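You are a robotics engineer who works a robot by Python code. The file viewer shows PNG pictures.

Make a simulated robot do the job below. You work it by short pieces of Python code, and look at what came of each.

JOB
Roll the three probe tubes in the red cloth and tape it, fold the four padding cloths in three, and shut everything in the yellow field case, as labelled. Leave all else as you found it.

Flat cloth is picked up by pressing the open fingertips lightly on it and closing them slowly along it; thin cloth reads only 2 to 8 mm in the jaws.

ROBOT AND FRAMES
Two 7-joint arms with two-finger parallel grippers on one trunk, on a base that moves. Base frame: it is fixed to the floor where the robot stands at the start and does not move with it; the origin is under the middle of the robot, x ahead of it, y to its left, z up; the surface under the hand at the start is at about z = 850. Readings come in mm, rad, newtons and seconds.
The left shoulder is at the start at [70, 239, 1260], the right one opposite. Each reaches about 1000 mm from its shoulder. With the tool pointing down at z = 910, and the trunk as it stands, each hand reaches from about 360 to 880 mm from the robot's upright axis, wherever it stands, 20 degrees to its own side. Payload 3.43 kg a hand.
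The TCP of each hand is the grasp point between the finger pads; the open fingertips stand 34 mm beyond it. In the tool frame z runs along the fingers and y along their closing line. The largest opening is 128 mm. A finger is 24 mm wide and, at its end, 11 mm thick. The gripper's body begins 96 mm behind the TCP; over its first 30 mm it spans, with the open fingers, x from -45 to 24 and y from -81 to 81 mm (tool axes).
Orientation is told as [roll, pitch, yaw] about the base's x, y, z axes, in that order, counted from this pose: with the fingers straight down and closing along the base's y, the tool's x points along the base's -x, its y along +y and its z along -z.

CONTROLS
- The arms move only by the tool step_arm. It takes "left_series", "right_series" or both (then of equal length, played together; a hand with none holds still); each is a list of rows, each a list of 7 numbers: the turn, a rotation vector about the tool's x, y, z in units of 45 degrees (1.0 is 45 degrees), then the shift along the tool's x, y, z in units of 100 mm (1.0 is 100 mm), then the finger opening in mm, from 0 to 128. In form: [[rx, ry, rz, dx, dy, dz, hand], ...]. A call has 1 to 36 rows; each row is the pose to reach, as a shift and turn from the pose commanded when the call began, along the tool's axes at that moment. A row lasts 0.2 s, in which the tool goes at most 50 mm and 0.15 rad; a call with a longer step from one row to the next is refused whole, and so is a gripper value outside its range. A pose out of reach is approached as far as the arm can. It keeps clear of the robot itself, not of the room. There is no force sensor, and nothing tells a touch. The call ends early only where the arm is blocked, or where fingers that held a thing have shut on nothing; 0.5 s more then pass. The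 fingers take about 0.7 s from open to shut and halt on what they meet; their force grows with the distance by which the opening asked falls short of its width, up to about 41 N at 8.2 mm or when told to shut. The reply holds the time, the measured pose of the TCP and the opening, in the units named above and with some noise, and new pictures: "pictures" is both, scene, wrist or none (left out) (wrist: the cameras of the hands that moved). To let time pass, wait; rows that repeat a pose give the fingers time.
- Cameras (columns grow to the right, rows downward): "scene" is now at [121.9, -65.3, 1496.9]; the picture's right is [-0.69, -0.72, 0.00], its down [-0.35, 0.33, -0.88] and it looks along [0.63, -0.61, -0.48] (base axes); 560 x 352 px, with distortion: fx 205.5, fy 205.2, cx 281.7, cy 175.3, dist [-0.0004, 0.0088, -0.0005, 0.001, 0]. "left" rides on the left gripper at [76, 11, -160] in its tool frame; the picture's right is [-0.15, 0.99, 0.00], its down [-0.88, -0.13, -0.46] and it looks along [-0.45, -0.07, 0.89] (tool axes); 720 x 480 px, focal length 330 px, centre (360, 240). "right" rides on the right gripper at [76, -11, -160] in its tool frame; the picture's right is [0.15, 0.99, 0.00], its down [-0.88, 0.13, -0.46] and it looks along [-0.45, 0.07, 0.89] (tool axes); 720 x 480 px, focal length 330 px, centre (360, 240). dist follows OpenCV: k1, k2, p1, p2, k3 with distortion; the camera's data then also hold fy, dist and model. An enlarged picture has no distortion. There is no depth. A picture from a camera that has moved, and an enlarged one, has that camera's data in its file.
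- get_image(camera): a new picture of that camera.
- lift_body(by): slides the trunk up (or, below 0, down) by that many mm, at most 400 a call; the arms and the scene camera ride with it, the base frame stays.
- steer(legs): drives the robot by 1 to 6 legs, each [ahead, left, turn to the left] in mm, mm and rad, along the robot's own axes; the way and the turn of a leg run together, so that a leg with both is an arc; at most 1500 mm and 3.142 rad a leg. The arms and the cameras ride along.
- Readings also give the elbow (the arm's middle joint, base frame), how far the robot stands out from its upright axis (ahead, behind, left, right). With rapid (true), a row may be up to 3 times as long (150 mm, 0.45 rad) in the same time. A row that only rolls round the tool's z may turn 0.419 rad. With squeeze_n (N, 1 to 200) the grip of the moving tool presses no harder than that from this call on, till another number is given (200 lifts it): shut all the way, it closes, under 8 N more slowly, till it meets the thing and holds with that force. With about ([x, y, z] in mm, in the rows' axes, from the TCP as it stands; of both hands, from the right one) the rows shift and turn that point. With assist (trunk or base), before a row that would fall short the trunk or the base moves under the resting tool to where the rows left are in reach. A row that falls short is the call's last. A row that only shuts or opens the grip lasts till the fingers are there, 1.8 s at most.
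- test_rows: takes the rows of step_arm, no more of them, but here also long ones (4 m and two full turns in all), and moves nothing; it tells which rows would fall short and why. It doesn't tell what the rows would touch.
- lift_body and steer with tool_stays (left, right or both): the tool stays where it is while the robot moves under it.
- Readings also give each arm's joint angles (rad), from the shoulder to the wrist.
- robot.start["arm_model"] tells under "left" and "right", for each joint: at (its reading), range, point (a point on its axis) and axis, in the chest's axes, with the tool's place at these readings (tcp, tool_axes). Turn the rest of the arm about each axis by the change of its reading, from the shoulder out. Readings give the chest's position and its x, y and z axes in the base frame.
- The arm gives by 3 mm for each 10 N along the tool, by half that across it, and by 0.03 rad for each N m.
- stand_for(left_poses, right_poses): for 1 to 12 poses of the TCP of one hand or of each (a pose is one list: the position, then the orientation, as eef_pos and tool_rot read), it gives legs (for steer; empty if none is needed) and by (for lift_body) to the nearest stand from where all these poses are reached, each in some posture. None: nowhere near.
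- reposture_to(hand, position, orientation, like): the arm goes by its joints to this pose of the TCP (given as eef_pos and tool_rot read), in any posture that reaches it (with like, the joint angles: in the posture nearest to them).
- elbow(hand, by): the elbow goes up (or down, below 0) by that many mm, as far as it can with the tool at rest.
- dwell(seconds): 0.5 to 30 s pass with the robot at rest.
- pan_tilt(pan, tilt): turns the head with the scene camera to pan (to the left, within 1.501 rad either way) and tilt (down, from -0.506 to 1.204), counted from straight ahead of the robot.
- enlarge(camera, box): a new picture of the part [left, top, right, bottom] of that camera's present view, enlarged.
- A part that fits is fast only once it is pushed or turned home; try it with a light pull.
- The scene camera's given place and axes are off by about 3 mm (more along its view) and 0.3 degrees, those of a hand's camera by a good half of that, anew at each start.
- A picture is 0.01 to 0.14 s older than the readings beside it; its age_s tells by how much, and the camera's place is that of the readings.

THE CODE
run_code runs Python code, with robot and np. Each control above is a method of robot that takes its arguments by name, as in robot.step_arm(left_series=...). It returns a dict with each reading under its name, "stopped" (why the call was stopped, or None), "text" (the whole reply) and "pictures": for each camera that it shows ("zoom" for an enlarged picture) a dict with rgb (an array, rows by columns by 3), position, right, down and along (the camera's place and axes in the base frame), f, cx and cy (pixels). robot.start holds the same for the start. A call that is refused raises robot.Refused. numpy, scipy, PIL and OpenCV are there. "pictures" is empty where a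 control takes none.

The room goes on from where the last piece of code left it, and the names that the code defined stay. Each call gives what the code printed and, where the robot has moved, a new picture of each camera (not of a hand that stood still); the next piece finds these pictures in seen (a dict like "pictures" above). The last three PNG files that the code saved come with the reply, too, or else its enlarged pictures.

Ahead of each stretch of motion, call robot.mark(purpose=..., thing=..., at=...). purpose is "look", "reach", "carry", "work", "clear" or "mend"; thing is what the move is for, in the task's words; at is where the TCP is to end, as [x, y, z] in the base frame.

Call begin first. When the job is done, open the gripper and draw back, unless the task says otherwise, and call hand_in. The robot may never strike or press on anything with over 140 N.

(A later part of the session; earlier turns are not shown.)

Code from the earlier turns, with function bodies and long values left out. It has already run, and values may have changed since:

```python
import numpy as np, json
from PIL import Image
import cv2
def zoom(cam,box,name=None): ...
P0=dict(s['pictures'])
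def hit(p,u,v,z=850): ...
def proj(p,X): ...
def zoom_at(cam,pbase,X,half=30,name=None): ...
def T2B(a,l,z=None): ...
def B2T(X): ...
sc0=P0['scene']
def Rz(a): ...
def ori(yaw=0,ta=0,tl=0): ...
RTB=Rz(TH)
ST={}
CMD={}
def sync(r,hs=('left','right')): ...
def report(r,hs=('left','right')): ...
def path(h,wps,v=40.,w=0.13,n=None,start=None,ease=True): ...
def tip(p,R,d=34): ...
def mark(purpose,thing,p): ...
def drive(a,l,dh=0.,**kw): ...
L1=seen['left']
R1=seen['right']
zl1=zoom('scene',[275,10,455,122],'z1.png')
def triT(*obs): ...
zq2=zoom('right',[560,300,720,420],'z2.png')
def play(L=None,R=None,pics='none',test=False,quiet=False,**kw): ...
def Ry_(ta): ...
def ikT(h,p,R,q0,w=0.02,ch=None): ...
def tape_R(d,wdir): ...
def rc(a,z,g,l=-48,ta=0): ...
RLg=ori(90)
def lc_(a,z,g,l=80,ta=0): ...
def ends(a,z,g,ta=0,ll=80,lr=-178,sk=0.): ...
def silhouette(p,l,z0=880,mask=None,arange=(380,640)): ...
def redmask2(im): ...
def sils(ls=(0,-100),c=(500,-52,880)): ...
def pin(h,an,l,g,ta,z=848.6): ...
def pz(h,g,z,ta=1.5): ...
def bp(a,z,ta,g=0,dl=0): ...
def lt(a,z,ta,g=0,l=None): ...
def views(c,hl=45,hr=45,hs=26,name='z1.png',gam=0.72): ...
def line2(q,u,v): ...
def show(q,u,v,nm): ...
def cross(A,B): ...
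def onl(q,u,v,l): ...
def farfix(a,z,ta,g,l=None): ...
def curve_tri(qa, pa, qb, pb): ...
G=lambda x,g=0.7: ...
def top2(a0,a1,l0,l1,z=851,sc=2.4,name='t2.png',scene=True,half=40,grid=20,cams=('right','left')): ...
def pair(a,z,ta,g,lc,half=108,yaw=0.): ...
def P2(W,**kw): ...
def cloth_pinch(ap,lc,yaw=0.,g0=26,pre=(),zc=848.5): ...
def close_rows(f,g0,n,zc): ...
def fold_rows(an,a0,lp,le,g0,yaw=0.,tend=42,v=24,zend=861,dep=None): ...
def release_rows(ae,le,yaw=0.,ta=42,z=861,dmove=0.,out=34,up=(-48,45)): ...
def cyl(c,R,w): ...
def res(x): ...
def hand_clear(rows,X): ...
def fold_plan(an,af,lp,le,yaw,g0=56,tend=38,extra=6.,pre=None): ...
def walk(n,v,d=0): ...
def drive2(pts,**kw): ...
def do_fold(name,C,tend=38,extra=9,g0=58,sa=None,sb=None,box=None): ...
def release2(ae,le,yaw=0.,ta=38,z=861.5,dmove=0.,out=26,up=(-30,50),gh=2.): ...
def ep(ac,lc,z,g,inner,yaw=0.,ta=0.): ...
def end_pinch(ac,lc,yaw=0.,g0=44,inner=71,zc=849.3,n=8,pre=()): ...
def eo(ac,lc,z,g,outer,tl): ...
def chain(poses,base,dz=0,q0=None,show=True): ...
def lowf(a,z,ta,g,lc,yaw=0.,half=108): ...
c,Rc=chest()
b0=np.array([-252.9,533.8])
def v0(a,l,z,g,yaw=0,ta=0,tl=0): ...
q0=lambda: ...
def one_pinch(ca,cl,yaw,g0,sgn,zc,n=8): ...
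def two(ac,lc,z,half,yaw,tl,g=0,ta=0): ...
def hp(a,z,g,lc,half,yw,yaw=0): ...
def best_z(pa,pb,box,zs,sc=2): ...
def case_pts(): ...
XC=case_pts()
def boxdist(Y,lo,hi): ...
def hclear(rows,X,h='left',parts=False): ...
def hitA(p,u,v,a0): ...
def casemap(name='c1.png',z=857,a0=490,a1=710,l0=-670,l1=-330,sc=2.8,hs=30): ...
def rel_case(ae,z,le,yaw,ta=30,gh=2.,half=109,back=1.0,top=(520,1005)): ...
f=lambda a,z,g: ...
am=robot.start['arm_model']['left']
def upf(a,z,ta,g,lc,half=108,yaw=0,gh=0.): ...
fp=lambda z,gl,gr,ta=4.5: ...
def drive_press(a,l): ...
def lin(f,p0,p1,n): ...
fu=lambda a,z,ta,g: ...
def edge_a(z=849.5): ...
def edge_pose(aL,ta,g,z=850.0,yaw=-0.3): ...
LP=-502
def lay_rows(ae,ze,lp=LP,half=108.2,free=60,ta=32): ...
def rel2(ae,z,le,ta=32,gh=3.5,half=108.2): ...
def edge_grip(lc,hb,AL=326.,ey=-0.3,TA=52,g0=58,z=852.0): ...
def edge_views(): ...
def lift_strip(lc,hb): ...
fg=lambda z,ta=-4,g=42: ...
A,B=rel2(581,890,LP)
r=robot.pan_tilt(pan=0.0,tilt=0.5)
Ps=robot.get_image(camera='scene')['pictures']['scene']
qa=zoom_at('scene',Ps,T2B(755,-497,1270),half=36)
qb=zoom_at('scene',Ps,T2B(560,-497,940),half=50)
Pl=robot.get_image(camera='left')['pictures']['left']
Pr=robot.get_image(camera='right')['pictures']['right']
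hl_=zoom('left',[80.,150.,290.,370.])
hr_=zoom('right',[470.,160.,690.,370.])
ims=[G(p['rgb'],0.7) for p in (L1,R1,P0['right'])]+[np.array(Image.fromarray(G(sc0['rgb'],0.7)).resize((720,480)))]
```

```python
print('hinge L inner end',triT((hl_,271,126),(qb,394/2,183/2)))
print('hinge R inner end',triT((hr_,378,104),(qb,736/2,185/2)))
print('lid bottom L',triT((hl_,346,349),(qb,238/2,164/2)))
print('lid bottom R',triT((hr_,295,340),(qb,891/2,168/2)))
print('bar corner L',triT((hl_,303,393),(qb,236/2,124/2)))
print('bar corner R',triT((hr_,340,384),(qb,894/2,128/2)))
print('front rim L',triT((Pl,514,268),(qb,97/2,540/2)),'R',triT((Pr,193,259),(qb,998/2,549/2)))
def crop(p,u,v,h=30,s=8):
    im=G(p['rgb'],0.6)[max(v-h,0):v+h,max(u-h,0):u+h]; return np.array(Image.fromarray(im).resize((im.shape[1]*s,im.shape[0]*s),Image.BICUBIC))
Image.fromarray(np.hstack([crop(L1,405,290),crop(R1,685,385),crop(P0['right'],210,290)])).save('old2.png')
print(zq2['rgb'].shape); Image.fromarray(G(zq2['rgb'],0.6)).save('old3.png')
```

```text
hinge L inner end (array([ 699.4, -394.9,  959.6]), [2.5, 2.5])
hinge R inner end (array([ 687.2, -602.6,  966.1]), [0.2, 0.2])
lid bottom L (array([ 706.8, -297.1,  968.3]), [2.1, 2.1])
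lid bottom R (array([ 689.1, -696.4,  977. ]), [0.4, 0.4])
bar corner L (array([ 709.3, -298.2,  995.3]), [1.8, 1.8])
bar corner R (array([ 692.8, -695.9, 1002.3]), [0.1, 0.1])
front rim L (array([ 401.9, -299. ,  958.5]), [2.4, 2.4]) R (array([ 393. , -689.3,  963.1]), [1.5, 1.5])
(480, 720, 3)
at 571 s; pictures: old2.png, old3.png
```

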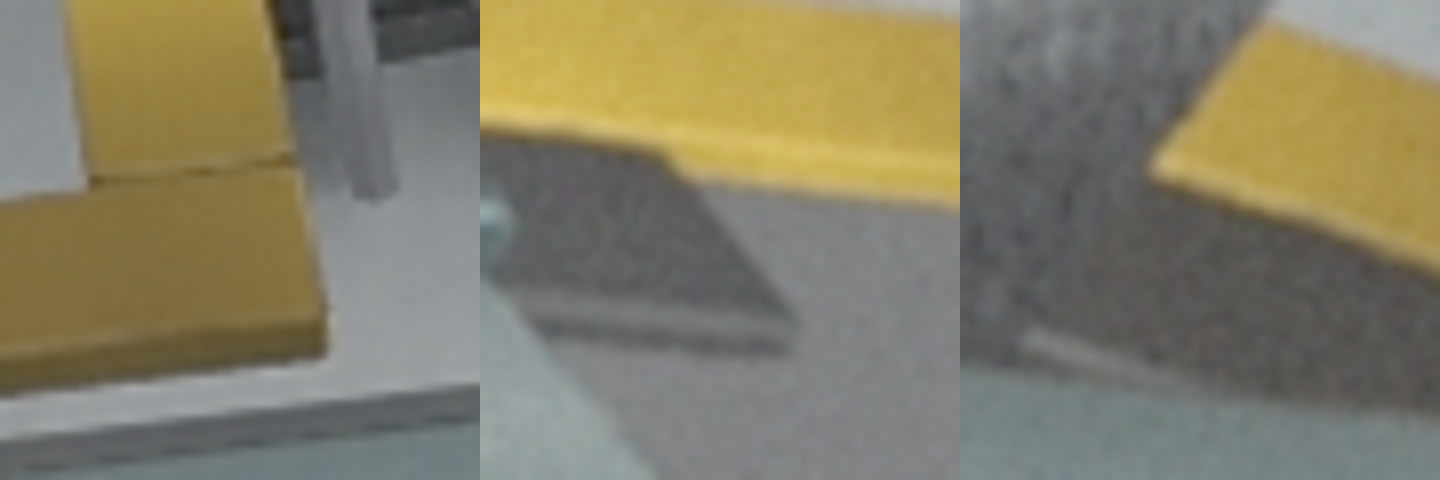

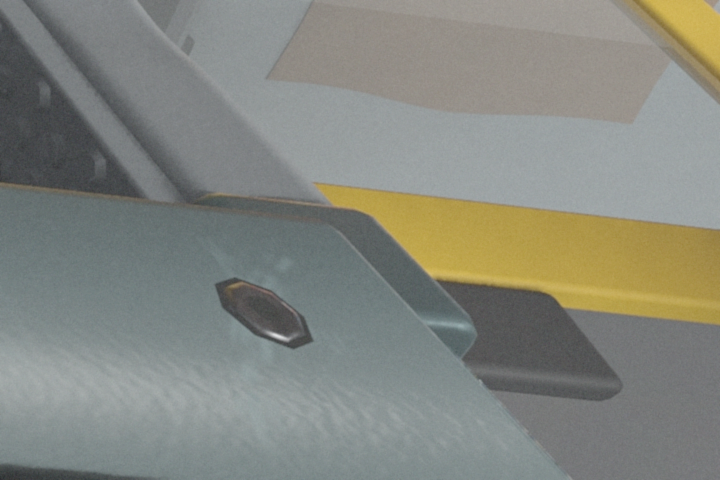

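```python
for nm,p_,uv in (('L',hl_,(271,126)),('L2',hl_,(303,197)),('R',hr_,(378,104)),('R2',hr_,(345,178))):
    print(nm,[B2T(hit(p_,*uv,z)).round(1) for z in (957,962)])
HG=np.array([698.5,-499.,960.]); RY=Rz(np.radians(-1.0))
def lidpose(h,th,rad,phi,sy,g,off=3.,dl=0.,tht=None):
    """fingertip centre at radius rad, off = distance of the jaw centre from the hinge plane towards the lid's outside"""
    t=np.radians(th); er=np.array([-np.cos(t),0,np.sin(t)]); en=np.array([np.sin(t),0,np.cos(t)]); s=1 if h=='left' else -1
    P=HG+RY@(rad*er+off*en+np.array([0,dl,0]))
    t=np.radians(th if tht is None else tht); er=np.array([-np.cos(t),0,np.sin(t)]); en=np.array([np.sin(t),0,np.cos(t)])
    f_=np.radians(phi); z=-np.cos(f_)*er+np.sin(f_)*np.array([0,-s,0]); y=sy*en; R=RY@np.stack([np.cross(y,z),y,z],1)
    return (tip(P,R),R,g)
rng=np.array(am['range'])
q_now={h:np.array(ST['r'][h+'_joint angles']) for h in ('left','right')}
res=[]
import itertools,time
t0=time.time()
for phi,sy,ba,bl,dz in itertools.product((40,55,70),(1,-1),(-120,-50,20),(-500,-650),(0,)):
    ch=(c+np.array([ba-b0[0],bl-b0[1],dz]),Rc); q=q_now['left'].copy(); worst=0; mg=9; qs=[]
    for th in (100,80,60,40,20,0):
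        p,R,g=lidpose('left',th,322,phi,sy,14)
        for _ in range(3 if th==100 else 1): q,e1,e2,pts=ikT('left',p,R,q,ch=ch)
        worst=max(worst,e1+100*e2); mg=min(mg,np.minimum(q-rng[:,0],rng[:,1]-q).min()); qs.append(q.copy())
    res.append((round(worst,1),round(mg,2),phi,sy,ba,bl,dz,qs[0].round(2),qs[-1].round(2)))
for x in sorted(res,key=lambda x:(x[0]>1.5,-x[1]))[:14]: print(x)
print(time.time()-t0)
```

```text
L [array([ 700.7, -396.7,  957. ]), array([ 696.7, -398.2,  962. ])]
L2 [array([ 701.5, -366.4,  957. ]), array([ 697.4, -368.5,  962. ])]
R [array([ 694.4, -605.5,  957. ]), array([ 690.5, -604. ,  962. ])]
R2 [array([ 695. , -635.3,  957. ]), array([ 691.1, -633.3,  962. ])]
(np.float64(54.9), np.float64(0.14), 70, -1, -120, -500, 0, array([ 1.77,  0.09, -1.32,  0.17, -0.58,  1.45, -1.16]), array([ 0.82,  0.95, -1.35,  2.22, -2.22, -0.07, -1.5 ]))
(np.float64(80.0), np.float64(0.1), 55, -1, -120, -650, 0, array([ 1.86,  0.24, -1.48,  0.17, -0.67,  1.62, -1.22]), array([ 0.78,  1.31, -1.43,  2.29, -1.88, -0.33, -1.84]))
(np.float64(166.8), np.float64(0.02), 40, 1, -120, -500, 0, array([ 1.77,  0.34, -1.2 ,  1.18, -1.57,  1.15, -2.98]), array([ 1.68,  0.59, -1.96,  2.49, -2.84,  1.11, -2.98]))
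(np.float64(187.1), np.float64(0.02), 40, 1, -120, -650, 0, array([ 1.72,  0.53, -1.09,  1.25, -1.57,  1.27, -2.98]), array([ 2.03,  1.1 , -2.35,  2.49, -2.84,  0.52, -2.98]))
(np.float64(153.9), np.float64(0.02), 40, 1, -50, -500, 0, array([ 1.67,  0.32, -0.92,  1.26, -1.57,  1.43, -2.98]), array([ 1.7 ,  0.63, -2.01,  2.49, -2.84,  0.89, -2.98]))
(np.float64(169.7), np.float64(0.02), 40, 1, -50, -650, 0, array([ 1.58,  0.46, -0.67,  1.28, -1.57,  1.66, -2.98]), array([ 2.17,  1.18, -2.55,  2.49, -2.84,  0.26, -2.98]))
(np.float64(195.1), np.float64(0.02), 40, 1, 20, -500, 0, array([ 1.58,  0.26, -0.66,  1.33, -1.57,  1.71, -2.98]), array([ 1.74,  0.68, -2.09,  2.49, -2.84,  0.62, -2.98]))
(np.float64(203.0), np.float64(0.02), 40, 1, 20, -650, 0, array([ 1.49,  0.36, -0.36,  1.32, -1.55,  1.99, -2.98]), array([ 2.11,  1.28, -2.55,  2.49, -2.84,  0.09, -2.98]))
(np.float64(89.6), np.float64(0.02), 40, -1, -120, -500, 0, array([ 1.92,  0.01, -1.58,  0.17, -0.78,  1.53, -1.12]), array([-0.04,  0.35, -0.49,  2.48, -2.84,  0.67, -1.51]))
(np.float64(92.5), np.float64(0.02), 40, -1, -120, -650, 0, array([ 1.93,  0.19, -1.59,  0.17, -0.82,  1.65, -1.24]), array([-0.17,  0.9 , -0.31,  2.45, -2.84,  0.26, -1.1 ]))
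(np.float64(97.4), np.float64(0.02), 40, -1, -50, -500, 0, array([ 1.94,  0.01, -1.55,  0.17, -0.79,  1.71, -1.09]), array([-0.24,  0.38, -0.52,  2.49, -2.84,  0.41, -1.63]))
(np.float64(69.2), np.float64(0.02), 40, -1, -50, -650, 0, array([ 1.95,  0.19, -1.58,  0.17, -0.81,  1.83, -1.23]), array([ 1.31,  1.22, -2.41,  2.49, -1.47, -0.95, -2.49]))
(np.float64(143.4), np.float64(0.02), 40, -1, 20, -500, 0, array([ 1.96, -0.01, -1.52,  0.17, -0.79,  1.87, -1.06]), array([-0.46,  0.4 , -0.57,  2.49, -2.84,  0.15, -1.8 ]))
(np.float64(124.0), np.float64(0.02), 40, -1, 20, -650, 0, array([ 1.99,  0.19, -1.85,  0.18, -0.53,  1.99, -1.22]), array([ 2.08,  2.04, -2.55,  2.49, -0.69,  0.42, -2.98]))
23.71945095062256
at 571 s; pictures: none, as the robot has not moved
```

```python
HG=np.array([696.5,-499.,961.])
R_=pair(500,1000,20,10,-500)[0][1]
for sy in (1,-1): print(sy,np.abs(lidpose('left',70,320,0,sy,10)[1]-R_).max())
SY=1 if np.abs(lidpose('left',70,320,0,1,10)[1]-R_).max()<0.1 else -1
t0=time.time(); out=[]
for phi,dz,ba,bl in itertools.product((0,25),(0,100),(-190,-120,-50),(-510,-660)):
    ch=(c+np.array([ba-b0[0],bl-b0[1],dz]),Rc); q=q_now['left'].copy(); s=''
    for th,tt in ((100,65),(100,75),(70,62),(40,45),(0,35),(0,25),(0,15)):
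        p,R,g=lidpose('left',th,305 if th>0 else 315,phi,SY,14,tht=tt)
        for _ in range(2): q,e1,e2,pts=ikT('left',p,R,q,ch=ch)
        s+=' | %d/%d e%.0f m%.2f'%(th,tt,e1+100*e2,np.minimum(q-rng[:,0],rng[:,1]-q).min())
    print(phi,dz,ba,bl,s)
print(time.time()-t0)
```

```text
1 1.999847695156391
-1 0.0174524064372833
0 0 -190 -510  | 100/65 e59 m0.14 | 100/75 e89 m0.14 | 70/62 e0 m0.48 | 40/45 e0 m0.54 | 0/35 e0 m0.16 | 0/25 e0 m0.13 | 0/15 e0 m0.02
0 0 -190 -660  | 100/65 e41 m0.14 | 100/75 e72 m0.14 | 70/62 e0 m0.53 | 40/45 e0 m0.38 | 0/35 e19 m0.02 | 0/25 e31 m0.02 | 0/15 e31 m0.02
0 0 -120 -510  | 100/65 e18 m0.14 | 100/75 e48 m0.14 | 70/62 e0 m0.59 | 40/45 e0 m0.36 | 0/35 e5 m0.02 | 0/25 e9 m0.02 | 0/15 e3 m0.02
0 0 -120 -660  | 100/65 e0 m0.30 | 100/75 e29 m0.14 | 70/62 e0 m0.64 | 40/45 e0 m0.19 | 0/35 e76 m0.02 | 0/25 e86 m0.02 | 0/15 e85 m0.02
0 0 -50 -510  | 100/65 e0 m0.41 | 100/75 e7 m0.14 | 70/62 e0 m0.58 | 40/45 e0 m0.20 | 0/35 e36 m0.02 | 0/25 e37 m0.02 | 0/15 e51 m0.02
0 0 -50 -660  | 100/65 e0 m0.56 | 100/75 e0 m0.34 | 70/62 e0 m0.55 | 40/45 e3 m0.02 | 0/35 e118 m0.02 | 0/25 e116 m0.02 | 0/15 e113 m0.02
0 100 -190 -510  | 100/65 e38 m0.14 | 100/75 e68 m0.14 | 70/62 e0 m0.53 | 40/45 e0 m0.46 | 0/35 e0 m0.18 | 0/25 e0 m0.02 | 0/15 e0 m0.02
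0 100 -190 -660  | 100/65 e19 m0.14 | 100/75 e50 m0.14 | 70/62 e0 m0.53 | 40/45 e0 m0.30 | 0/35 e9 m0.02 | 0/25 e26 m0.02 | 0/15 e41 m0.02
0 100 -120 -510  | 100/65 e0 m0.29 | 100/75 e24 m0.14 | 70/62 e0 m0.64 | 40/45 e0 m0.27 | 0/35 e0 m0.10 | 0/25 e0 m0.02 | 0/15 e21 m0.02
0 100 -120 -660  | 100/65 e0 m0.63 | 100/75 e5 m0.14 | 70/62 e0 m0.67 | 40/45 e0 m0.09 | 0/35 e42 m0.02 | 0/25 e40 m0.02 | 0/15 e56 m0.02
0 100 -50 -510  | 100/65 e0 m0.50 | 100/75 e0 m0.39 | 70/62 e0 m0.67 | 40/45 e0 m0.10 | 0/35 e7 m0.02 | 0/25 e16 m0.02 | 0/15 e45 m0.02
0 100 -50 -660  | 100/65 e0 m0.65 | 100/75 e0 m0.52 | 70/62 e0 m0.60 | 40/45 e32 m0.02 | 0/35 e85 m0.02 | 0/25 e87 m0.02 | 0/15 e96 m0.02
25 0 -190 -510  | 100/65 e46 m0.14 | 100/75 e74 m0.14 | 70/62 e0 m0.74 | 40/45 e0 m0.44 | 0/35 e0 m0.02 | 0/25 e14 m0.02 | 0/15 e8 m0.02
25 0 -190 -660  | 100/65 e41 m0.14 | 100/75 e70 m0.14 | 70/62 e0 m0.81 | 40/45 e0 m0.41 | 0/35 e0 m0.03 | 0/25 e6 m0.02 | 0/15 e1 m0.02
25 0 -120 -510  | 100/65 e3 m0.14 | 100/75 e31 m0.14 | 70/62 e0 m0.81 | 40/45 e0 m0.24 | 0/35 e50 m0.02 | 0/25 e59 m0.02 | 0/15 e43 m0.02
25 0 -120 -660  | 100/65 e0 m0.32 | 100/75 e26 m0.14 | 70/62 e0 m0.81 | 40/45 e0 m0.21 | 0/35 e52 m0.02 | 0/25 e56 m0.02 | 0/15 e46 m0.02
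25 0 -50 -510  | 100/65 e0 m0.66 | 100/75 e0 m0.51 | 70/62 e0 m0.79 | 40/45 e0 m0.06 | 0/35 e106 m0.02 | 0/25 e108 m0.02 | 0/15 e104 m0.02
25 0 -50 -660  | 100/65 e0 m0.68 | 100/75 e0 m0.45 | 70/62 e0 m0.76 | 40/45 e1 m0.02 | 0/35 e95 m0.02 | 0/25 e93 m0.02 | 0/15 e77 m0.02
25 100 -190 -510  | 100/65 e26 m0.14 | 100/75 e54 m0.14 | 70/62 e0 m0.70 | 40/45 e0 m0.37 | 0/35 e10 m0.02 | 0/25 e5 m0.02 | 0/15 e0 m0.06
25 100 -190 -660  | 100/65 e21 m0.14 | 100/75 e49 m0.14 | 70/62 e0 m0.80 | 40/45 e0 m0.34 | 0/35 e0 m0.02 | 0/25 e0 m0.02 | 0/15 e0 m0.02
25 100 -120 -510  | 100/65 e0 m0.56 | 100/75 e9 m0.14 | 70/62 e0 m0.88 | 40/45 e0 m0.16 | 0/35 e16 m0.02 | 0/25 e5 m0.02 | 0/15 e0 m0.08
25 100 -120 -660  | 100/65 e0 m0.76 | 100/75 e4 m0.14 | 70/62 e0 m0.84 | 40/45 e0 m0.12 | 0/35 e15 m0.02 | 0/25 e7 m0.02 | 0/15 e0 m0.02
25 100 -50 -510  | 100/65 e0 m0.75 | 100/75 e0 m0.65 | 70/62 e0 m0.64 | 40/45 e14 m0.02 | 0/35 e55 m0.02 | 0/25 e34 m0.02 | 0/15 e9 m0.02
25 100 -50 -660  | 100/65 e0 m0.85 | 100/75 e0 m0.65 | 70/62 e0 m0.60 | 40/45 e24 m0.02 | 0/35 e55 m0.02 | 0/25 e40 m0.02 | 0/15 e18 m0.02
11.633599519729614
at 571 s; pictures: none, as the robot has not moved
```

```python
HG=np.array([698.5,-499.5,961.]); RT=334.
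def cage(th,tt,xE,g,dn=0.,dr=0.):
    """jaws centred on the lid's end: tab end xE mm inside the jaws; tt = angle of the hand"""
    t=np.radians(th); er=np.array([-np.cos(t),0,np.sin(t)]); en=np.array([np.sin(t),0,np.cos(t)])
    E=(RT+dr)*er+(4.5+dn)*en
    t2=np.radians(tt); zt=np.array([np.cos(t2),0,-np.sin(t2)]); yt=np.array([np.sin(t2),0,np.cos(t2)])
    L=np.radians(th-tt); P=E+xE*zt-yt*xE*np.tan(L)/2
    y=SY*yt; R=RY@np.stack([np.cross(y,zt),y,zt],1)
    return (tip(HG+RY@P,R),R,g)
def lid_pts(th):
    t=np.radians(th); er=np.array([-np.cos(t),0,np.sin(t)]); en=np.array([np.sin(t),0,np.cos(t)]); X=[]
    for n in (0.5,8.5):
        X+=[r_*er+n*en+[0,l,0] for r_ in np.arange(309,10,-3.) for l in np.arange(-200,201,20.)]
        X+=[r_*er+n*en+[0,l,0] for r_ in np.arange(334,308,-2.) for l in (-45,-10,0,10,45)]
    return HG+np.array(X)@RY.T
XB=XC[XC[:,2]<959]
tt_of=lambda th: np.interp(th,[0,40,70,100],[33,42,54,61])
ch=(c+np.array([-135-b0[0],-520-b0[1],80]),Rc); q=q_now['left'].copy()
for th in (99.6,90,80,70,55,40,25,12,5,0):
    w=cage(th,tt_of(th),np.interp(th,[0,30,100],[20,26,26]),36)
    for _ in range(2): q,e1,e2,pts=ikT('left',w[0],w[1],q,ch=ch)
    print(th,(w[0]+34*w[1][:,2]).round(0),hclear([w],lid_pts(th),parts=True),hclear([w],XB),'e%.0f'%(e1+100*e2),q.round(2),pts[3].round(0))
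for nm,w in (('pre',cage(99.6,58,26,60,dr=50)),('in',cage(99.6,61,26,60))):
    for _ in range(3): q,e1,e2,pts=ikT('left',w[0],w[1],q,ch=ch)
    print(nm,(w[0]+34*w[1][:,2]).round(0),hclear([w],lid_pts(99.6),parts=True),'e%.0f'%(e1+100*e2),q.round(2))
qr=q_now['right'].copy()
Rp=ori(-90); 
for p_ in ((450,-720,1090),(330,-830,1060)):
    for _ in range(3): qr,e1,e2,pts=ikT('right',tip(p_,Rp),Rp,qr,ch=ch)
    print(p_,'e%.0f'%(e1+100*e2),qr.round(2),pts[3].round(0),pts[5].round(0))
```

```text
99.6 [ 762. -501. 1262.] {'finger': 2.2, 'housing': 92.5, 'wrist': 155.5, 'cam': 145.5} 293.0 e0 [ 1.93 -0.18 -1.93  0.26 -1.27  1.34 -1.15] [ 326. -388. 1403.]
90 [ 710. -500. 1269.] {'finger': 4.8, 'housing': 92.9, 'wrist': 155.9, 'cam': 145.9} 295.6 e0 [ 2.09  0.07 -1.97  0.95 -1.35  1.22 -0.75] [ 312. -280. 1467.]
80 [ 655. -499. 1266.] {'finger': 7.3, 'housing': 93.4, 'wrist': 156.4, 'cam': 146.4} 297.4 e0 [ 2.18  0.18 -2.    1.3  -1.42  1.16 -0.5 ] [ 290. -235. 1499.]
70 [ 601. -498. 1253.] {'finger': 9.7, 'housing': 93.9, 'wrist': 156.9, 'cam': 146.9} 299.3 e0 [ 2.25  0.24 -2.02  1.58 -1.52  1.13 -0.28] [ 270. -208. 1520.]
55 [ 527. -497. 1217.] {'finger': 12.3, 'housing': 94.5, 'wrist': 157.5, 'cam': 147.5} 261.5 e0 [ 2.29  0.29 -2.03  1.95 -1.77  1.14  0.12] [ 257. -187. 1530.]
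40 [ 465. -495. 1162.] {'finger': 13.5, 'housing': 94.9, 'wrist': 157.9, 'cam': 147.9} 188.1 e0 [ 2.23  0.26 -2.04  2.24 -2.05  1.28  0.5 ] [ 274. -199. 1512.]
25 [ 419. -495. 1093.] {'finger': 10.6, 'housing': 95.1, 'wrist': 158.1, 'cam': 148.1} 112.3 e0 [ 2.09  0.16 -2.1   2.41 -2.26  1.48  0.79] [ 311. -241. 1465.]
12 [ 394. -494. 1026.] {'finger': 8.1, 'housing': 97.0, 'wrist': 160.0, 'cam': 150.0} 47.7 e0 [ 1.92  0.05 -2.21  2.46 -2.44  1.67  0.98] [ 342. -287. 1395.]
5 [ 387. -494.  988.] {'finger': 6.7, 'housing': 98.1, 'wrist': 161.1, 'cam': 151.1} 23.2 e0 [ 1.83 -0.   -2.29  2.44 -2.54  1.75  1.04] [ 352. -308. 1352.]
0 [ 385. -494.  960.] {'finger': 5.7, 'housing': 98.8, 'wrist': 161.8, 'cam': 151.8} 17.2 e0 [ 1.76 -0.03 -2.35  2.41 -2.6   1.79  1.08] [ 357. -320. 1322.]
pre [ 771. -501. 1311.] {'finger': 10.2, 'housing': 129.7, 'wrist': 192.7, 'cam': 182.7} e7 [ 1.94 -0.21 -1.46  0.17 -1.74  1.38 -1.2 ]
in [ 762. -501. 1262.] {'finger': 11.3, 'housing': 92.5, 'wrist': 155.5, 'cam': 145.5} e0 [ 1.89 -0.24 -1.46  0.11 -1.74  1.4  -1.24]
(450, -720, 1090) e0 [ 1.98  0.66 -1.9   1.82 -1.28  1.43 -0.49] [  265. -1001.  1397.] [ 450. -720. 1360.]
(330, -830, 1060) e0 [ 2.03  1.05 -1.95  2.22 -1.38  1.46 -0.45] [  154. -1117.  1361.] [ 330. -830. 1330.]
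at 571 s; pictures: none, as the robot has not moved
```

```python
tt_of=lambda th: np.interp(th,[0,40,70,100],[34,42,48,52])
ch=(c+np.array([-150-b0[0],-520-b0[1],80]),Rc); q=q_now['left'].copy()
for nm,w in [('pre',cage(99.6,50,24,64,dr=45))]+[(th,cage(th,tt_of(th),24,40)) for th in (99.6,80,55,25,12,0)]:
    for _ in range(3): q,e1,e2,pts=ikT('left',w[0],w[1],q,ch=ch)
    print(nm,'e%.0f'%(e1+100*e2),q.round(2))
mark('reach','lid of the field case',cage(99.6,52,24,60)[0])
r=robot.lift_body(by=80); sync(r); report(r)
r=drive(-150,-518)
```

```text
pre e0 [ 2.01 -0.07 -1.95  0.54 -1.38  1.16 -0.96]
99.6 e0 [ 1.99 -0.02 -1.98  0.69 -1.41  1.12 -0.87]
80 e0 [ 2.19  0.19 -2.02  1.37 -1.57  1.08 -0.39]
55 e0 [ 2.26  0.3  -2.01  1.95 -1.85  1.16  0.15]
25 e0 [ 2.05  0.2  -2.06  2.37 -2.26  1.49  0.72]
12 e0 [ 1.89  0.11 -2.17  2.42 -2.46  1.65  0.88]
0 e0 [ 1.74  0.04 -2.3   2.37 -2.63  1.75  0.97]
t 572.4 stopped None | base [-207.44 -508.76] -0.012 chest z 1265.5
  left T [ 519.52 -393.43 1123.2 ] err [0. 0. 0.] rot err 0.0 grip 42.2 elbow [ 258. -162. 1395.] q [ 1.92  0.33 -1.94  1.26 -1.21  1.41 -0.72]
  right T [ 519.51 -609.84 1123.2 ] err [0. 0. 0.] rot err 0.0 grip 42.2 elbow [ 264. -847. 1381.] q [ 1.87  0.3  -1.86  1.23 -1.26  1.46 -0.7 ]
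t 574.5 stopped None | base [-148.89 -517.53] -0.005 chest z 1265.5
  left T [ 576.62 -402.2  1124.  ] err [0. 0. 0.] rot err 0.0 grip 42.2 elbow [ 316. -171. 1396.] q [ 1.92  0.33 -1.94  1.26 -1.21  1.41 -0.72]
  right T [ 576.56 -618.83 1124.1 ] err [0. 0. 0.] rot err 0.0 grip 42.2 elbow [ 321. -856. 1381.] q [ 1.87  0.3  -1.86  1.23 -1.26  1.46 -0.7 ]
at 574 s; pictures: scene, right, left
```

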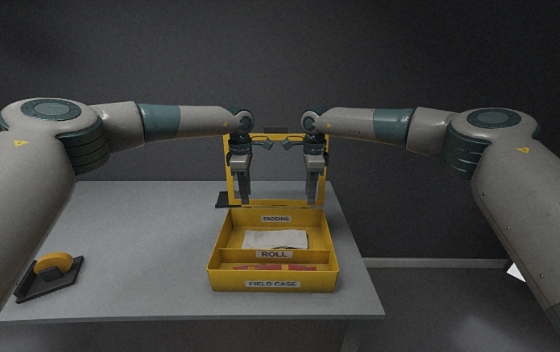

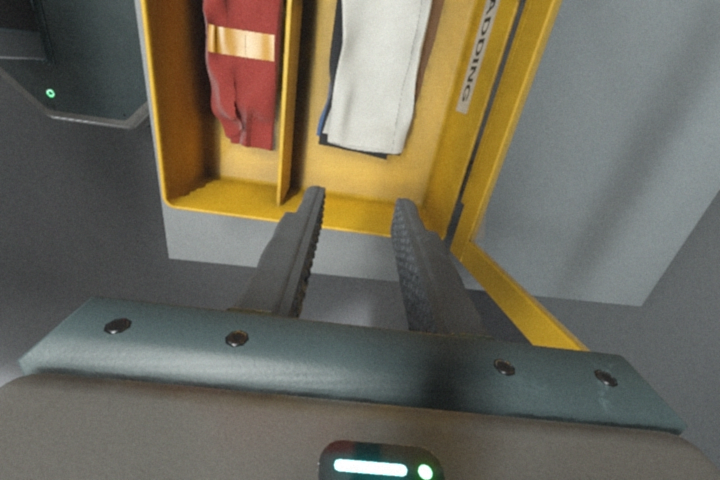

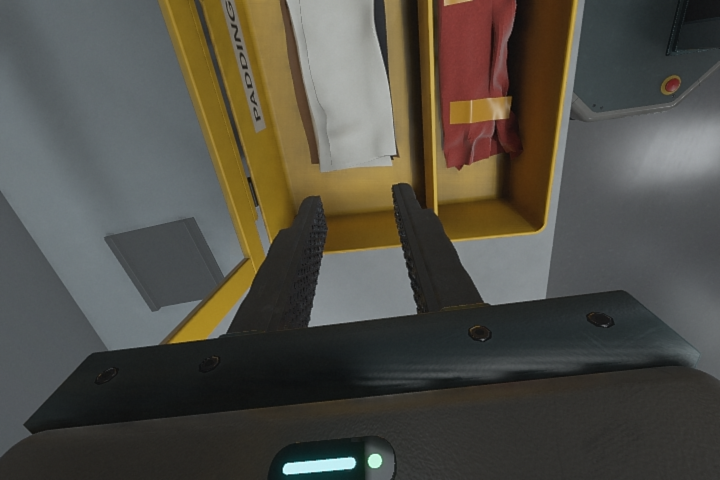

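```python
h2l=zoom('left',[160.,110.,370.,300.]); h2r=zoom('right',[370.,120.,580.,310.])
Image.fromarray(np.hstack([G(h2l['rgb'],0.7),G(h2r['rgb'],0.7)])).save('h1.png')
pre=cage(99.6,50,24,64,dr=42)
def lp_(a,l,z,ta,g):
    R=RY@Ry_(ta)@RLg; return (tip((a,l,z),R),R,g)
A=path('left',[lp_(610,-435,1190,16,50),lp_(680,-480,1305,33,60),lp_(730,-497,1328,39,64),pre],v=36,w=0.12)
Rp=ori(-90)
B=path('right',[(tip((530,-715,1090),Rp),Rp,60),(tip((450,-795,1080),Rp),Rp,80)],n=len(A)-2)
XL=lid_pts(99.6)
print(hclear(A,XL,parts=True),hclear(B,XL,parts=True))
t=play(A,B,test=True)
if 'every row' in t['text']:
    r=play(A,B)
    Q=views((757,-500,1295),hl=70,hr=0,hs=26,name='z1.png',gam=0.6)
```

```text
{'finger': 7.6, 'housing': 103.7, 'wrist': 134.8, 'cam': 145.5} {'finger': 108.3, 'housing': 99.3, 'wrist': 129.2, 'cam': 142.1}
11 rows: every row is in reach
t 578.2 stopped None | base [-148.77 -517.6 ] -0.005 chest z 1265.9
  left T [ 748.   -500.96 1329.9 ] err [-0.41 -0.59  0.32] rot err 0.003 grip 64.6 elbow [ 311. -318. 1443.] q [ 2.02 -0.01 -1.89  0.67 -1.48  1.18 -0.88]
  right T [ 449.89 -795.16 1113.7 ] err [-0.11 -0.16 -0.3 ] rot err 0.005 grip 78.4 elbow [  219. -1045.  1379.] q [ 1.96  0.8  -1.9   1.79 -1.32  1.47 -0.64]
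at 578 s; pictures: scene, right, left, h1.png, z1_left.png, z1_scene.png
```

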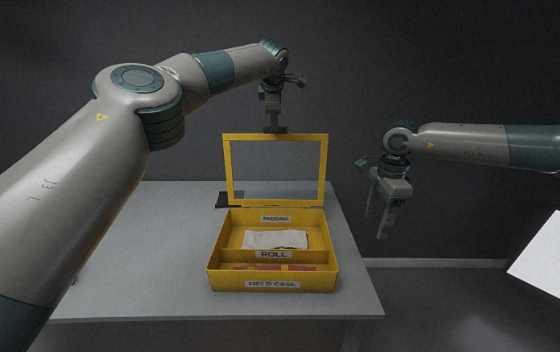

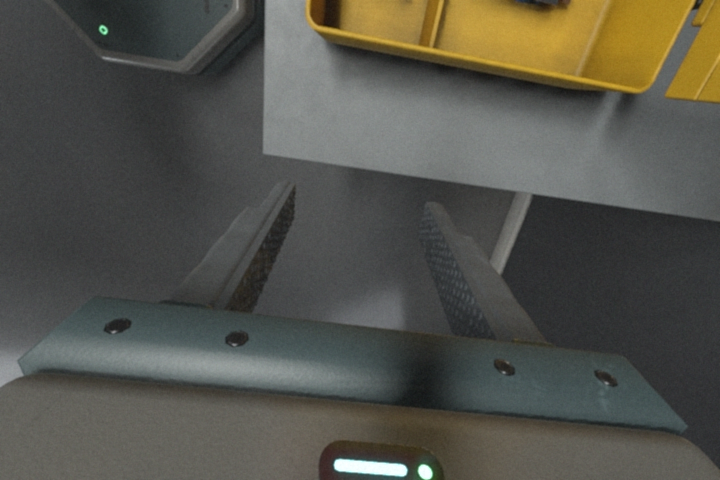

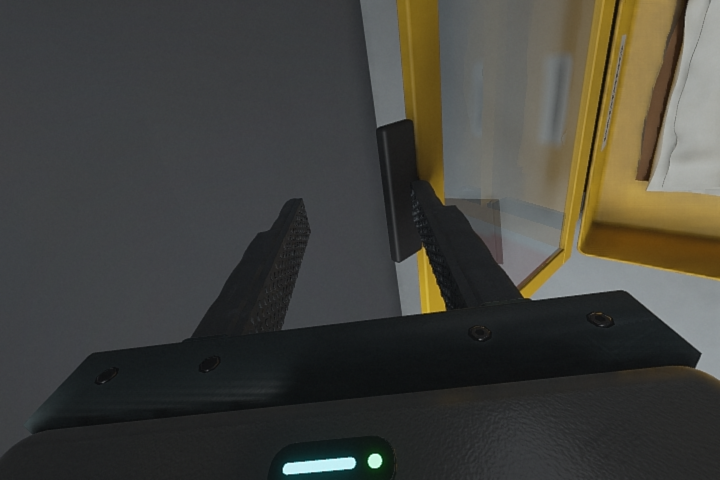

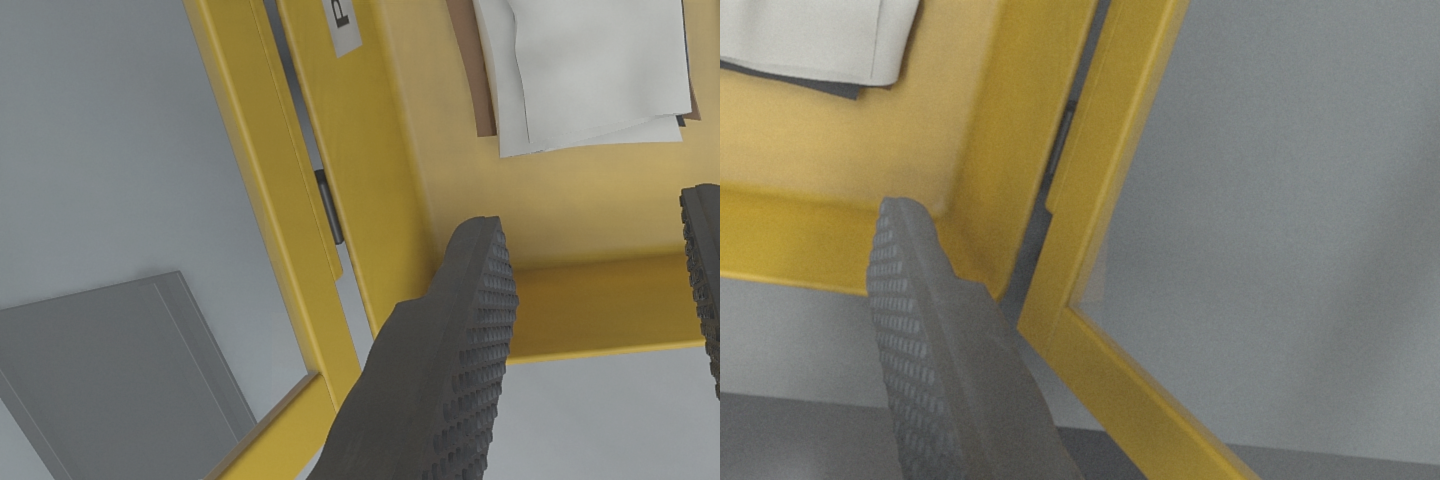

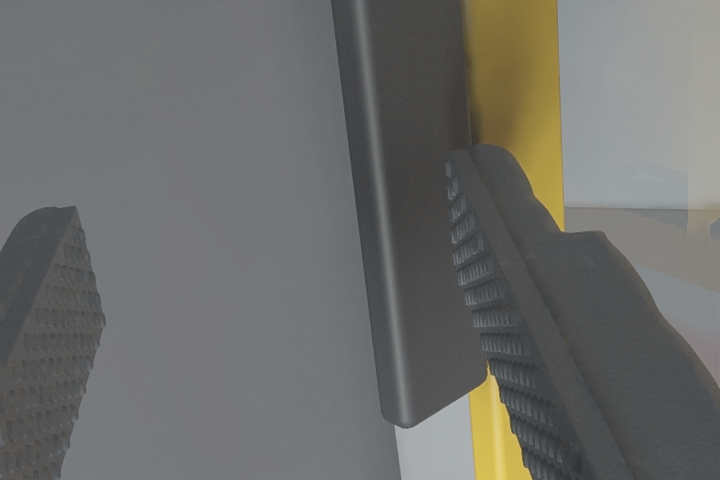

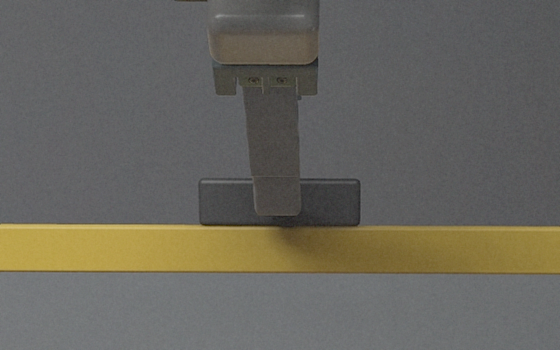

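```python
Pl=robot.get_image(camera='left')['pictures']['left']
print('hinge L in',triT((hl_,271,126),(h2l,320,172)),'out',triT((hl_,303,197),(h2l,341,243)))
print('hinge R in',triT((hr_,378,104),(h2r,1072-720,103)),'lid bottom R',triT((hr_,295,340),(h2r,1018-720,328)))
print('lid step L',triT((hl_,308,236),(h2l,341,278)))
print('tab top-left (inner face)',triT((Q['left'],408,428),(Q['scene'],200,181)))
print('tab bottom-left',triT((Q['left'],487,380),(Q['scene'],200,224)))
print('tab top-right',triT((Pl,384,125),(Q['scene'],360,181)),'bottom-right',triT((Pl,413,120),(Q['scene'],360,225)))
im=G(Pl['rgb'],0.6).copy()
X=lid_pts(99.6); X=X[np.linalg.norm((X-HG)[:,[0,2]],axis=1)>305]
for u_,v_ in proj(Pl,X@RTB.T):
    if 0<=u_<720 and 0<=v_<480: cv2.circle(im,(int(u_),int(v_)),1,(0,255,0),-1)
Image.fromarray(im[60:340,260:520]).resize((1040,1120),Image.BICUBIC).save('ov.png')
```

```text
hinge L in (array([ 697.3, -398.6,  961.2]), [0.6, 0.6]) out (array([ 697.3, -368.7,  962.1]), [0.1, 0.1])
hinge R in (array([ 692.1, -604.7,  959.9]), [0.1, 0.1]) lid bottom R (array([ 692.5, -699.5,  973.3]), [0.1, 0.1])
lid step L (array([ 700.7, -353.6,  964.7]), [0.7, 0.7])
tab top-left (inner face) (array([ 755.3, -456.7, 1291.1]), [1.4, 1.4])
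tab bottom-left (array([ 751. , -456.3, 1267.9]), [1.7, 1.7])
tab top-right (array([ 753.2, -546.5, 1291.8]), [2.4, 2.4]) bottom-right (array([ 748.6, -545.6, 1268.6]), [1.3, 1.3])
at 578 s; pictures: ov.png
```

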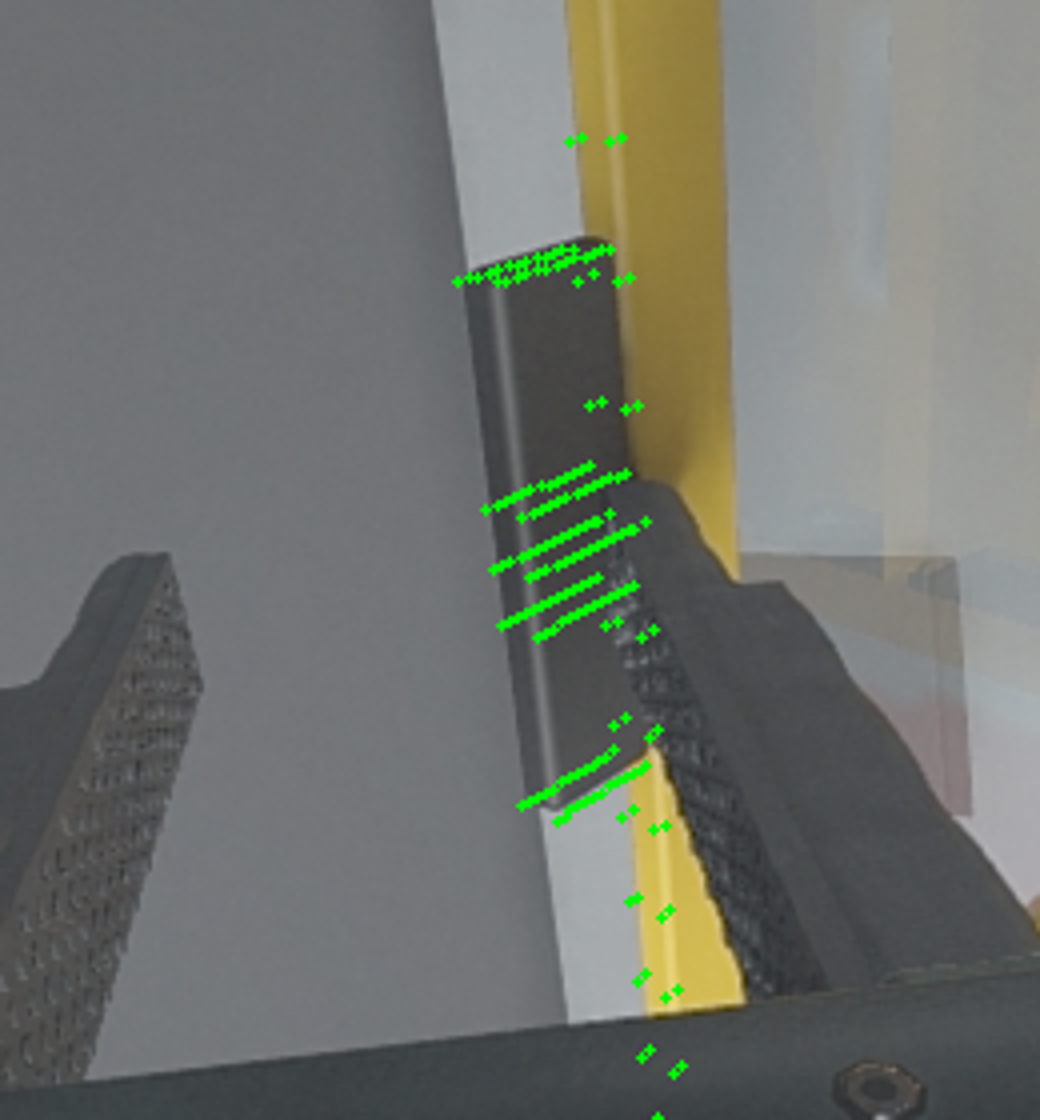

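```python
HG=np.array([695.,-500.5,961.]); RT=336.; TH0=100.1
A=path('left',[cage(TH0,51,24,60,dr=20,dn=-1),cage(TH0,52,24,54,dn=-1)],v=14,w=0.08)
print('entry',hclear(A,lid_pts(TH0),parts=True))
g_of=lambda th: float(np.interp(th,[0,20,60,85,100],[32,30,30,38,48]))
ths=[99.5,98,95.5,92.5,89,85.5,82,78.5,75.5,73.5]
arc=[cage(th,tt_of(th),24,g_of(th),dn=-1) for th in ths]
print([hclear([w],lid_pts(th)) for w,th in zip(arc,ths)])
ths2=list(np.arange(71,9,-4.5))+[8,5.5,3.5,2,1,0]
arc2=[cage(th,tt_of(th),24,g_of(th),dn=-1) for th in ths2]
print([hclear([w],lid_pts(th)) for w,th in zip(arc2,ths2)], hclear(arc2,XB))
t=play(A+arc+arc2,None,test=True)
if 'every row' in t['text']:
    mark('reach','lid of the field case',A[-1][0]); r=play(A,None)
    mark('work','lid of the field case',arc2[-1][0]); r=play(arc,None)
    Q=views(tuple(CMD['left'][0]+20*CMD['left'][1][:,2]),hl=70,hr=0,hs=0,name='z1.png',gam=0.6)
```

```text
entry {'finger': 6.2, 'housing': 96.1, 'wrist': 159.1, 'cam': 149.1}
[4.5, 4.5, 4.9, 5.2, 5.6, 5.7, 6.3, 6.8, 7.3, 7.6]
[7.8, 7.8, 7.7, 8.0, 8.6, 9.2, 9.8, 9.5, 8.7, 7.8, 6.9, 6.0, 5.1, 4.2, 3.6, 2.9, 2.4, 2.0, 1.8, 1.6] 13.3
34 rows: every row is in reach
t 579.3 stopped None | base [-148.77 -517.6 ] -0.005 chest z 1265.9
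  left T [ 740.07 -501.24 1291.8 ] err [-0.59  0.05  0.97] rot err 0.004 grip 55.4 elbow [ 316. -302. 1434.] q [ 2.    0.02 -1.9   0.78 -1.5   1.16 -0.8 ]
t 582.7 stopped None | base [-148.79 -517.5 ] -0.005 chest z 1266.5
  left T [ 590.8  -498.92 1288.4 ] err [-1.31 -0.22  0.47] rot err 0.005 grip 33.9 elbow [ 267. -202. 1510.] q [ 2.21  0.26 -1.97  1.58 -1.66  1.15 -0.22]
at 583 s; pictures: scene, left, z1_left.png
```

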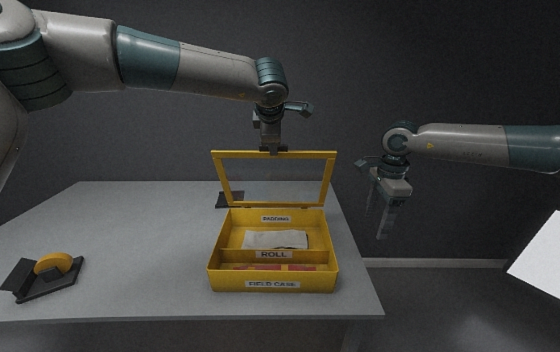

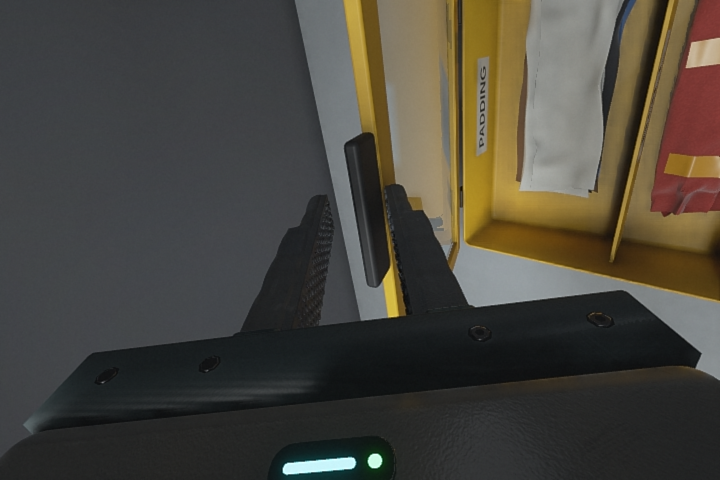

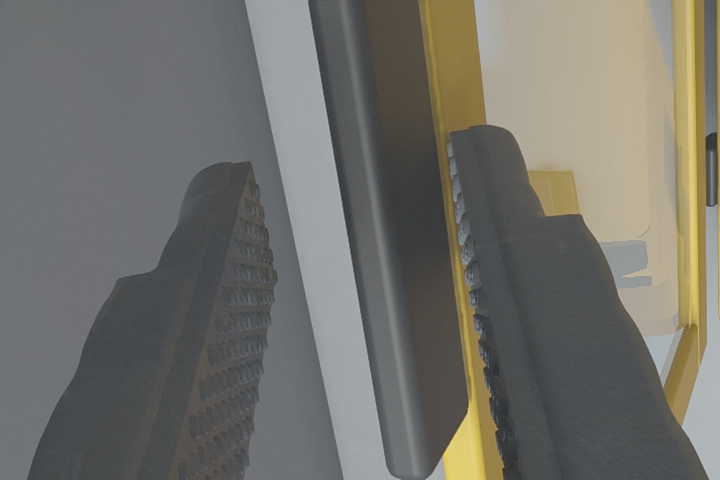

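```python
r=play(arc2,None)
Q=views((372,-497,962),hl=70,hr=0,hs=62,name='z1.png',gam=0.65)
```

```text
t 587.2 stopped None | base [-148.77 -517.6 ] -0.005 chest z 1265.7
  left T [ 354.41 -495.57  976.9 ] err [-0.88 -1.    0.1 ] rot err 0.005 grip 30.7 elbow [ 343. -324. 1336.] q [ 1.79 -0.05 -2.36  2.4  -2.58  1.74  1.09]
at 587 s; pictures: scene, left, z1_left.png, z1_scene.png
```

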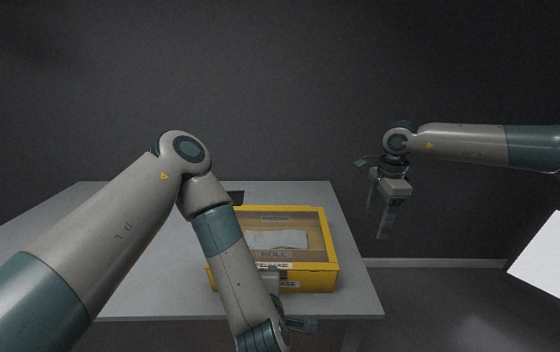

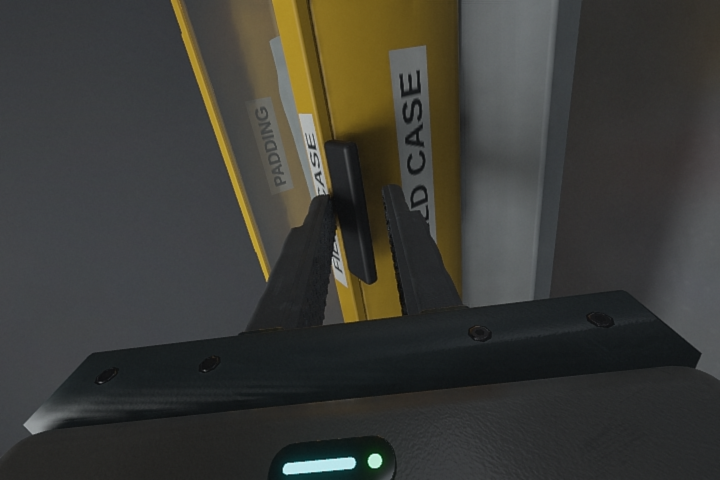

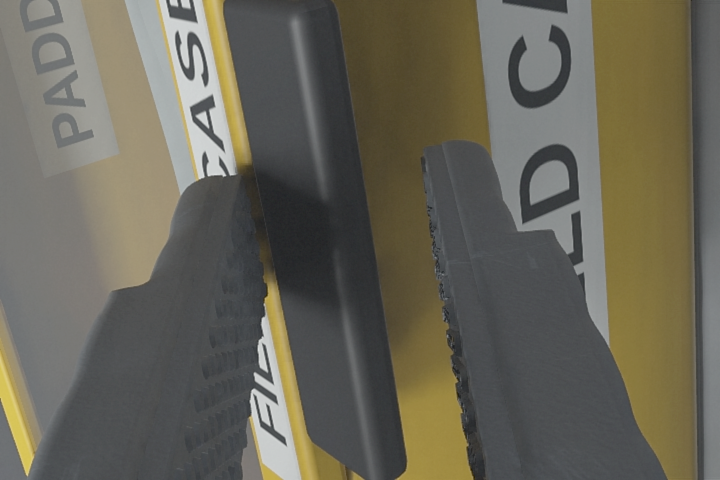

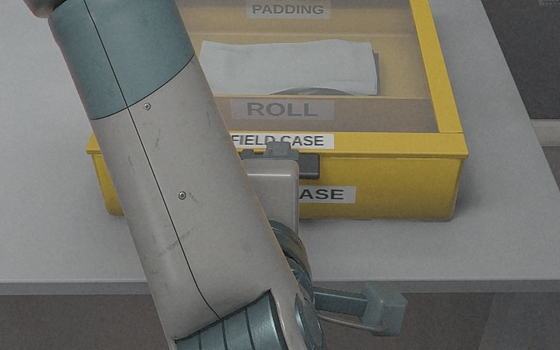

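```python
Pa=robot.get_image(camera='left')['pictures']['left']; za=zoom_at('left',Pa,T2B(388,-570,960),half=50)
sa=zoom_at('scene',robot.get_image(camera='scene')['pictures']['scene'],T2B(388,-650,960),half=18)
p,R,g=CMD['left']
rows=[(p+np.array([1,0,-2.5]),R,g),(p+np.array([2,0,-5.]),R,g),(p+np.array([2,0,-5.]),R,g)]
mark('work','lid of the field case',rows[-1][0]); r=play(rows,None)
Pb=robot.get_image(camera='left')['pictures']['left']; zb=zoom_at('left',Pb,T2B(388,-570,960),half=50)
sb=zoom_at('scene',robot.get_image(camera='scene')['pictures']['scene'],T2B(388,-650,960),half=18)
Image.fromarray(np.hstack([G(za['rgb'],0.6),G(zb['rgb'],0.6)])).save('g1.png')
Image.fromarray(np.hstack([G(sa['rgb'],0.7),G(sb['rgb'],0.7)])).save('g2.png')
```

```text
t 587.8 stopped None | base [-148.86 -517.63] -0.005 chest z 1265.8
  left T [ 355.13 -495.57  975.  ] err [-2.15 -1.    3.2 ] rot err 0.008 grip 31.4 elbow [ 343. -324. 1334.] q [ 1.78 -0.05 -2.37  2.39 -2.59  1.74  1.09]
at 588 s; pictures: scene, g1.png, g2.png
```

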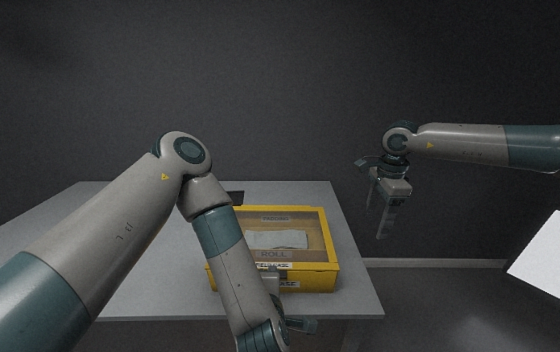

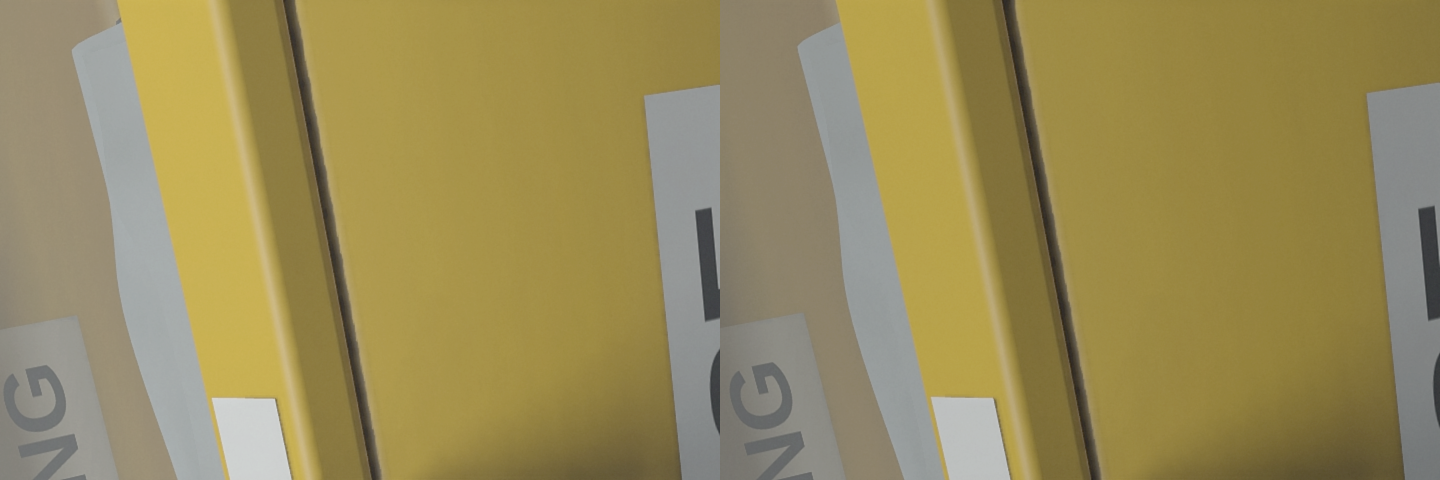

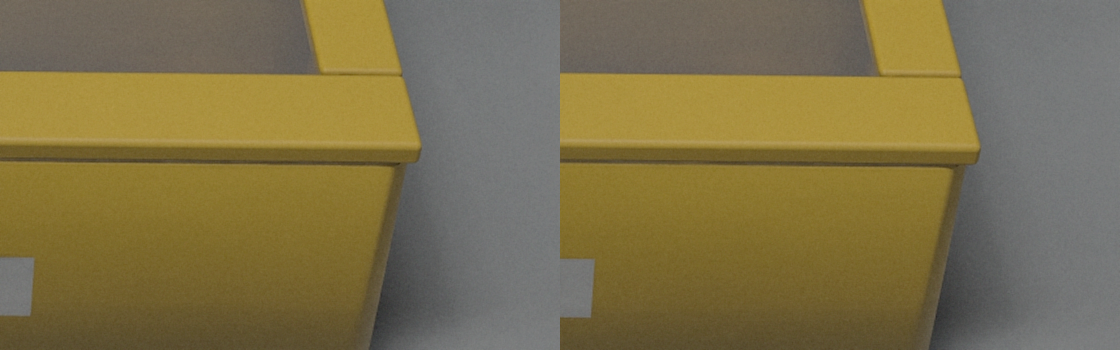

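```python
p,R,g=CMD['left']
rows=[(p+np.array([-3,0,6.]),R,40),(p+np.array([-7,0,9.]),R,56),(p+np.array([-10,0,11.]),R,70)]
mark('clear','lid of the field case',(195,-496,984)); r=play(rows,None)
if not r['stopped']:
    r=drive(-310,-518)
    Ps=robot.get_image(camera='scene')['pictures']['scene']
    q1=zoom_at('scene',Ps,T2B(540,-497,940),half=46); Image.fromarray(G(q1['rgb'],0.7)).resize((1120,700)).save('e1.png')
    Pl=robot.get_image(camera='left')['pictures']['left']
    q2=zoom_at('left',Pl,T2B(420,-480,950),half=130); Image.fromarray(G(q2['rgb'],0.6)).save('e2.png')
```

```text
t 588.8 stopped None | base [-148.77 -517.6 ] -0.005 chest z 1265.6
  left T [ 347.17 -495.34  982.4 ] err [-0.12 -0.77 -0.4 ] rot err 0.005 grip 70.4 elbow [ 343. -326. 1337.] q [ 1.79 -0.05 -2.35  2.42 -2.57  1.76  1.1 ]
t 591.0 stopped None | base [-312.48 -514.93] -0.006 chest z 1265.6
  left T [ 185.73 -495.56  982.6 ] err [0. 0. 0.] rot err 0.0 grip 70.4 elbow [ 181. -327. 1337.] q [ 1.79 -0.05 -2.35  2.42 -2.57  1.76  1.1 ]
  right T [ 289.04 -795.62 1113.  ] err [0. 0. 0.] rot err 0.0 grip 78.4 elbow [   58. -1044.  1378.] q [ 1.96  0.8  -1.9   1.79 -1.32  1.47 -0.64]
at 591 s; pictures: scene, right, left, e1.png, e2.png
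```

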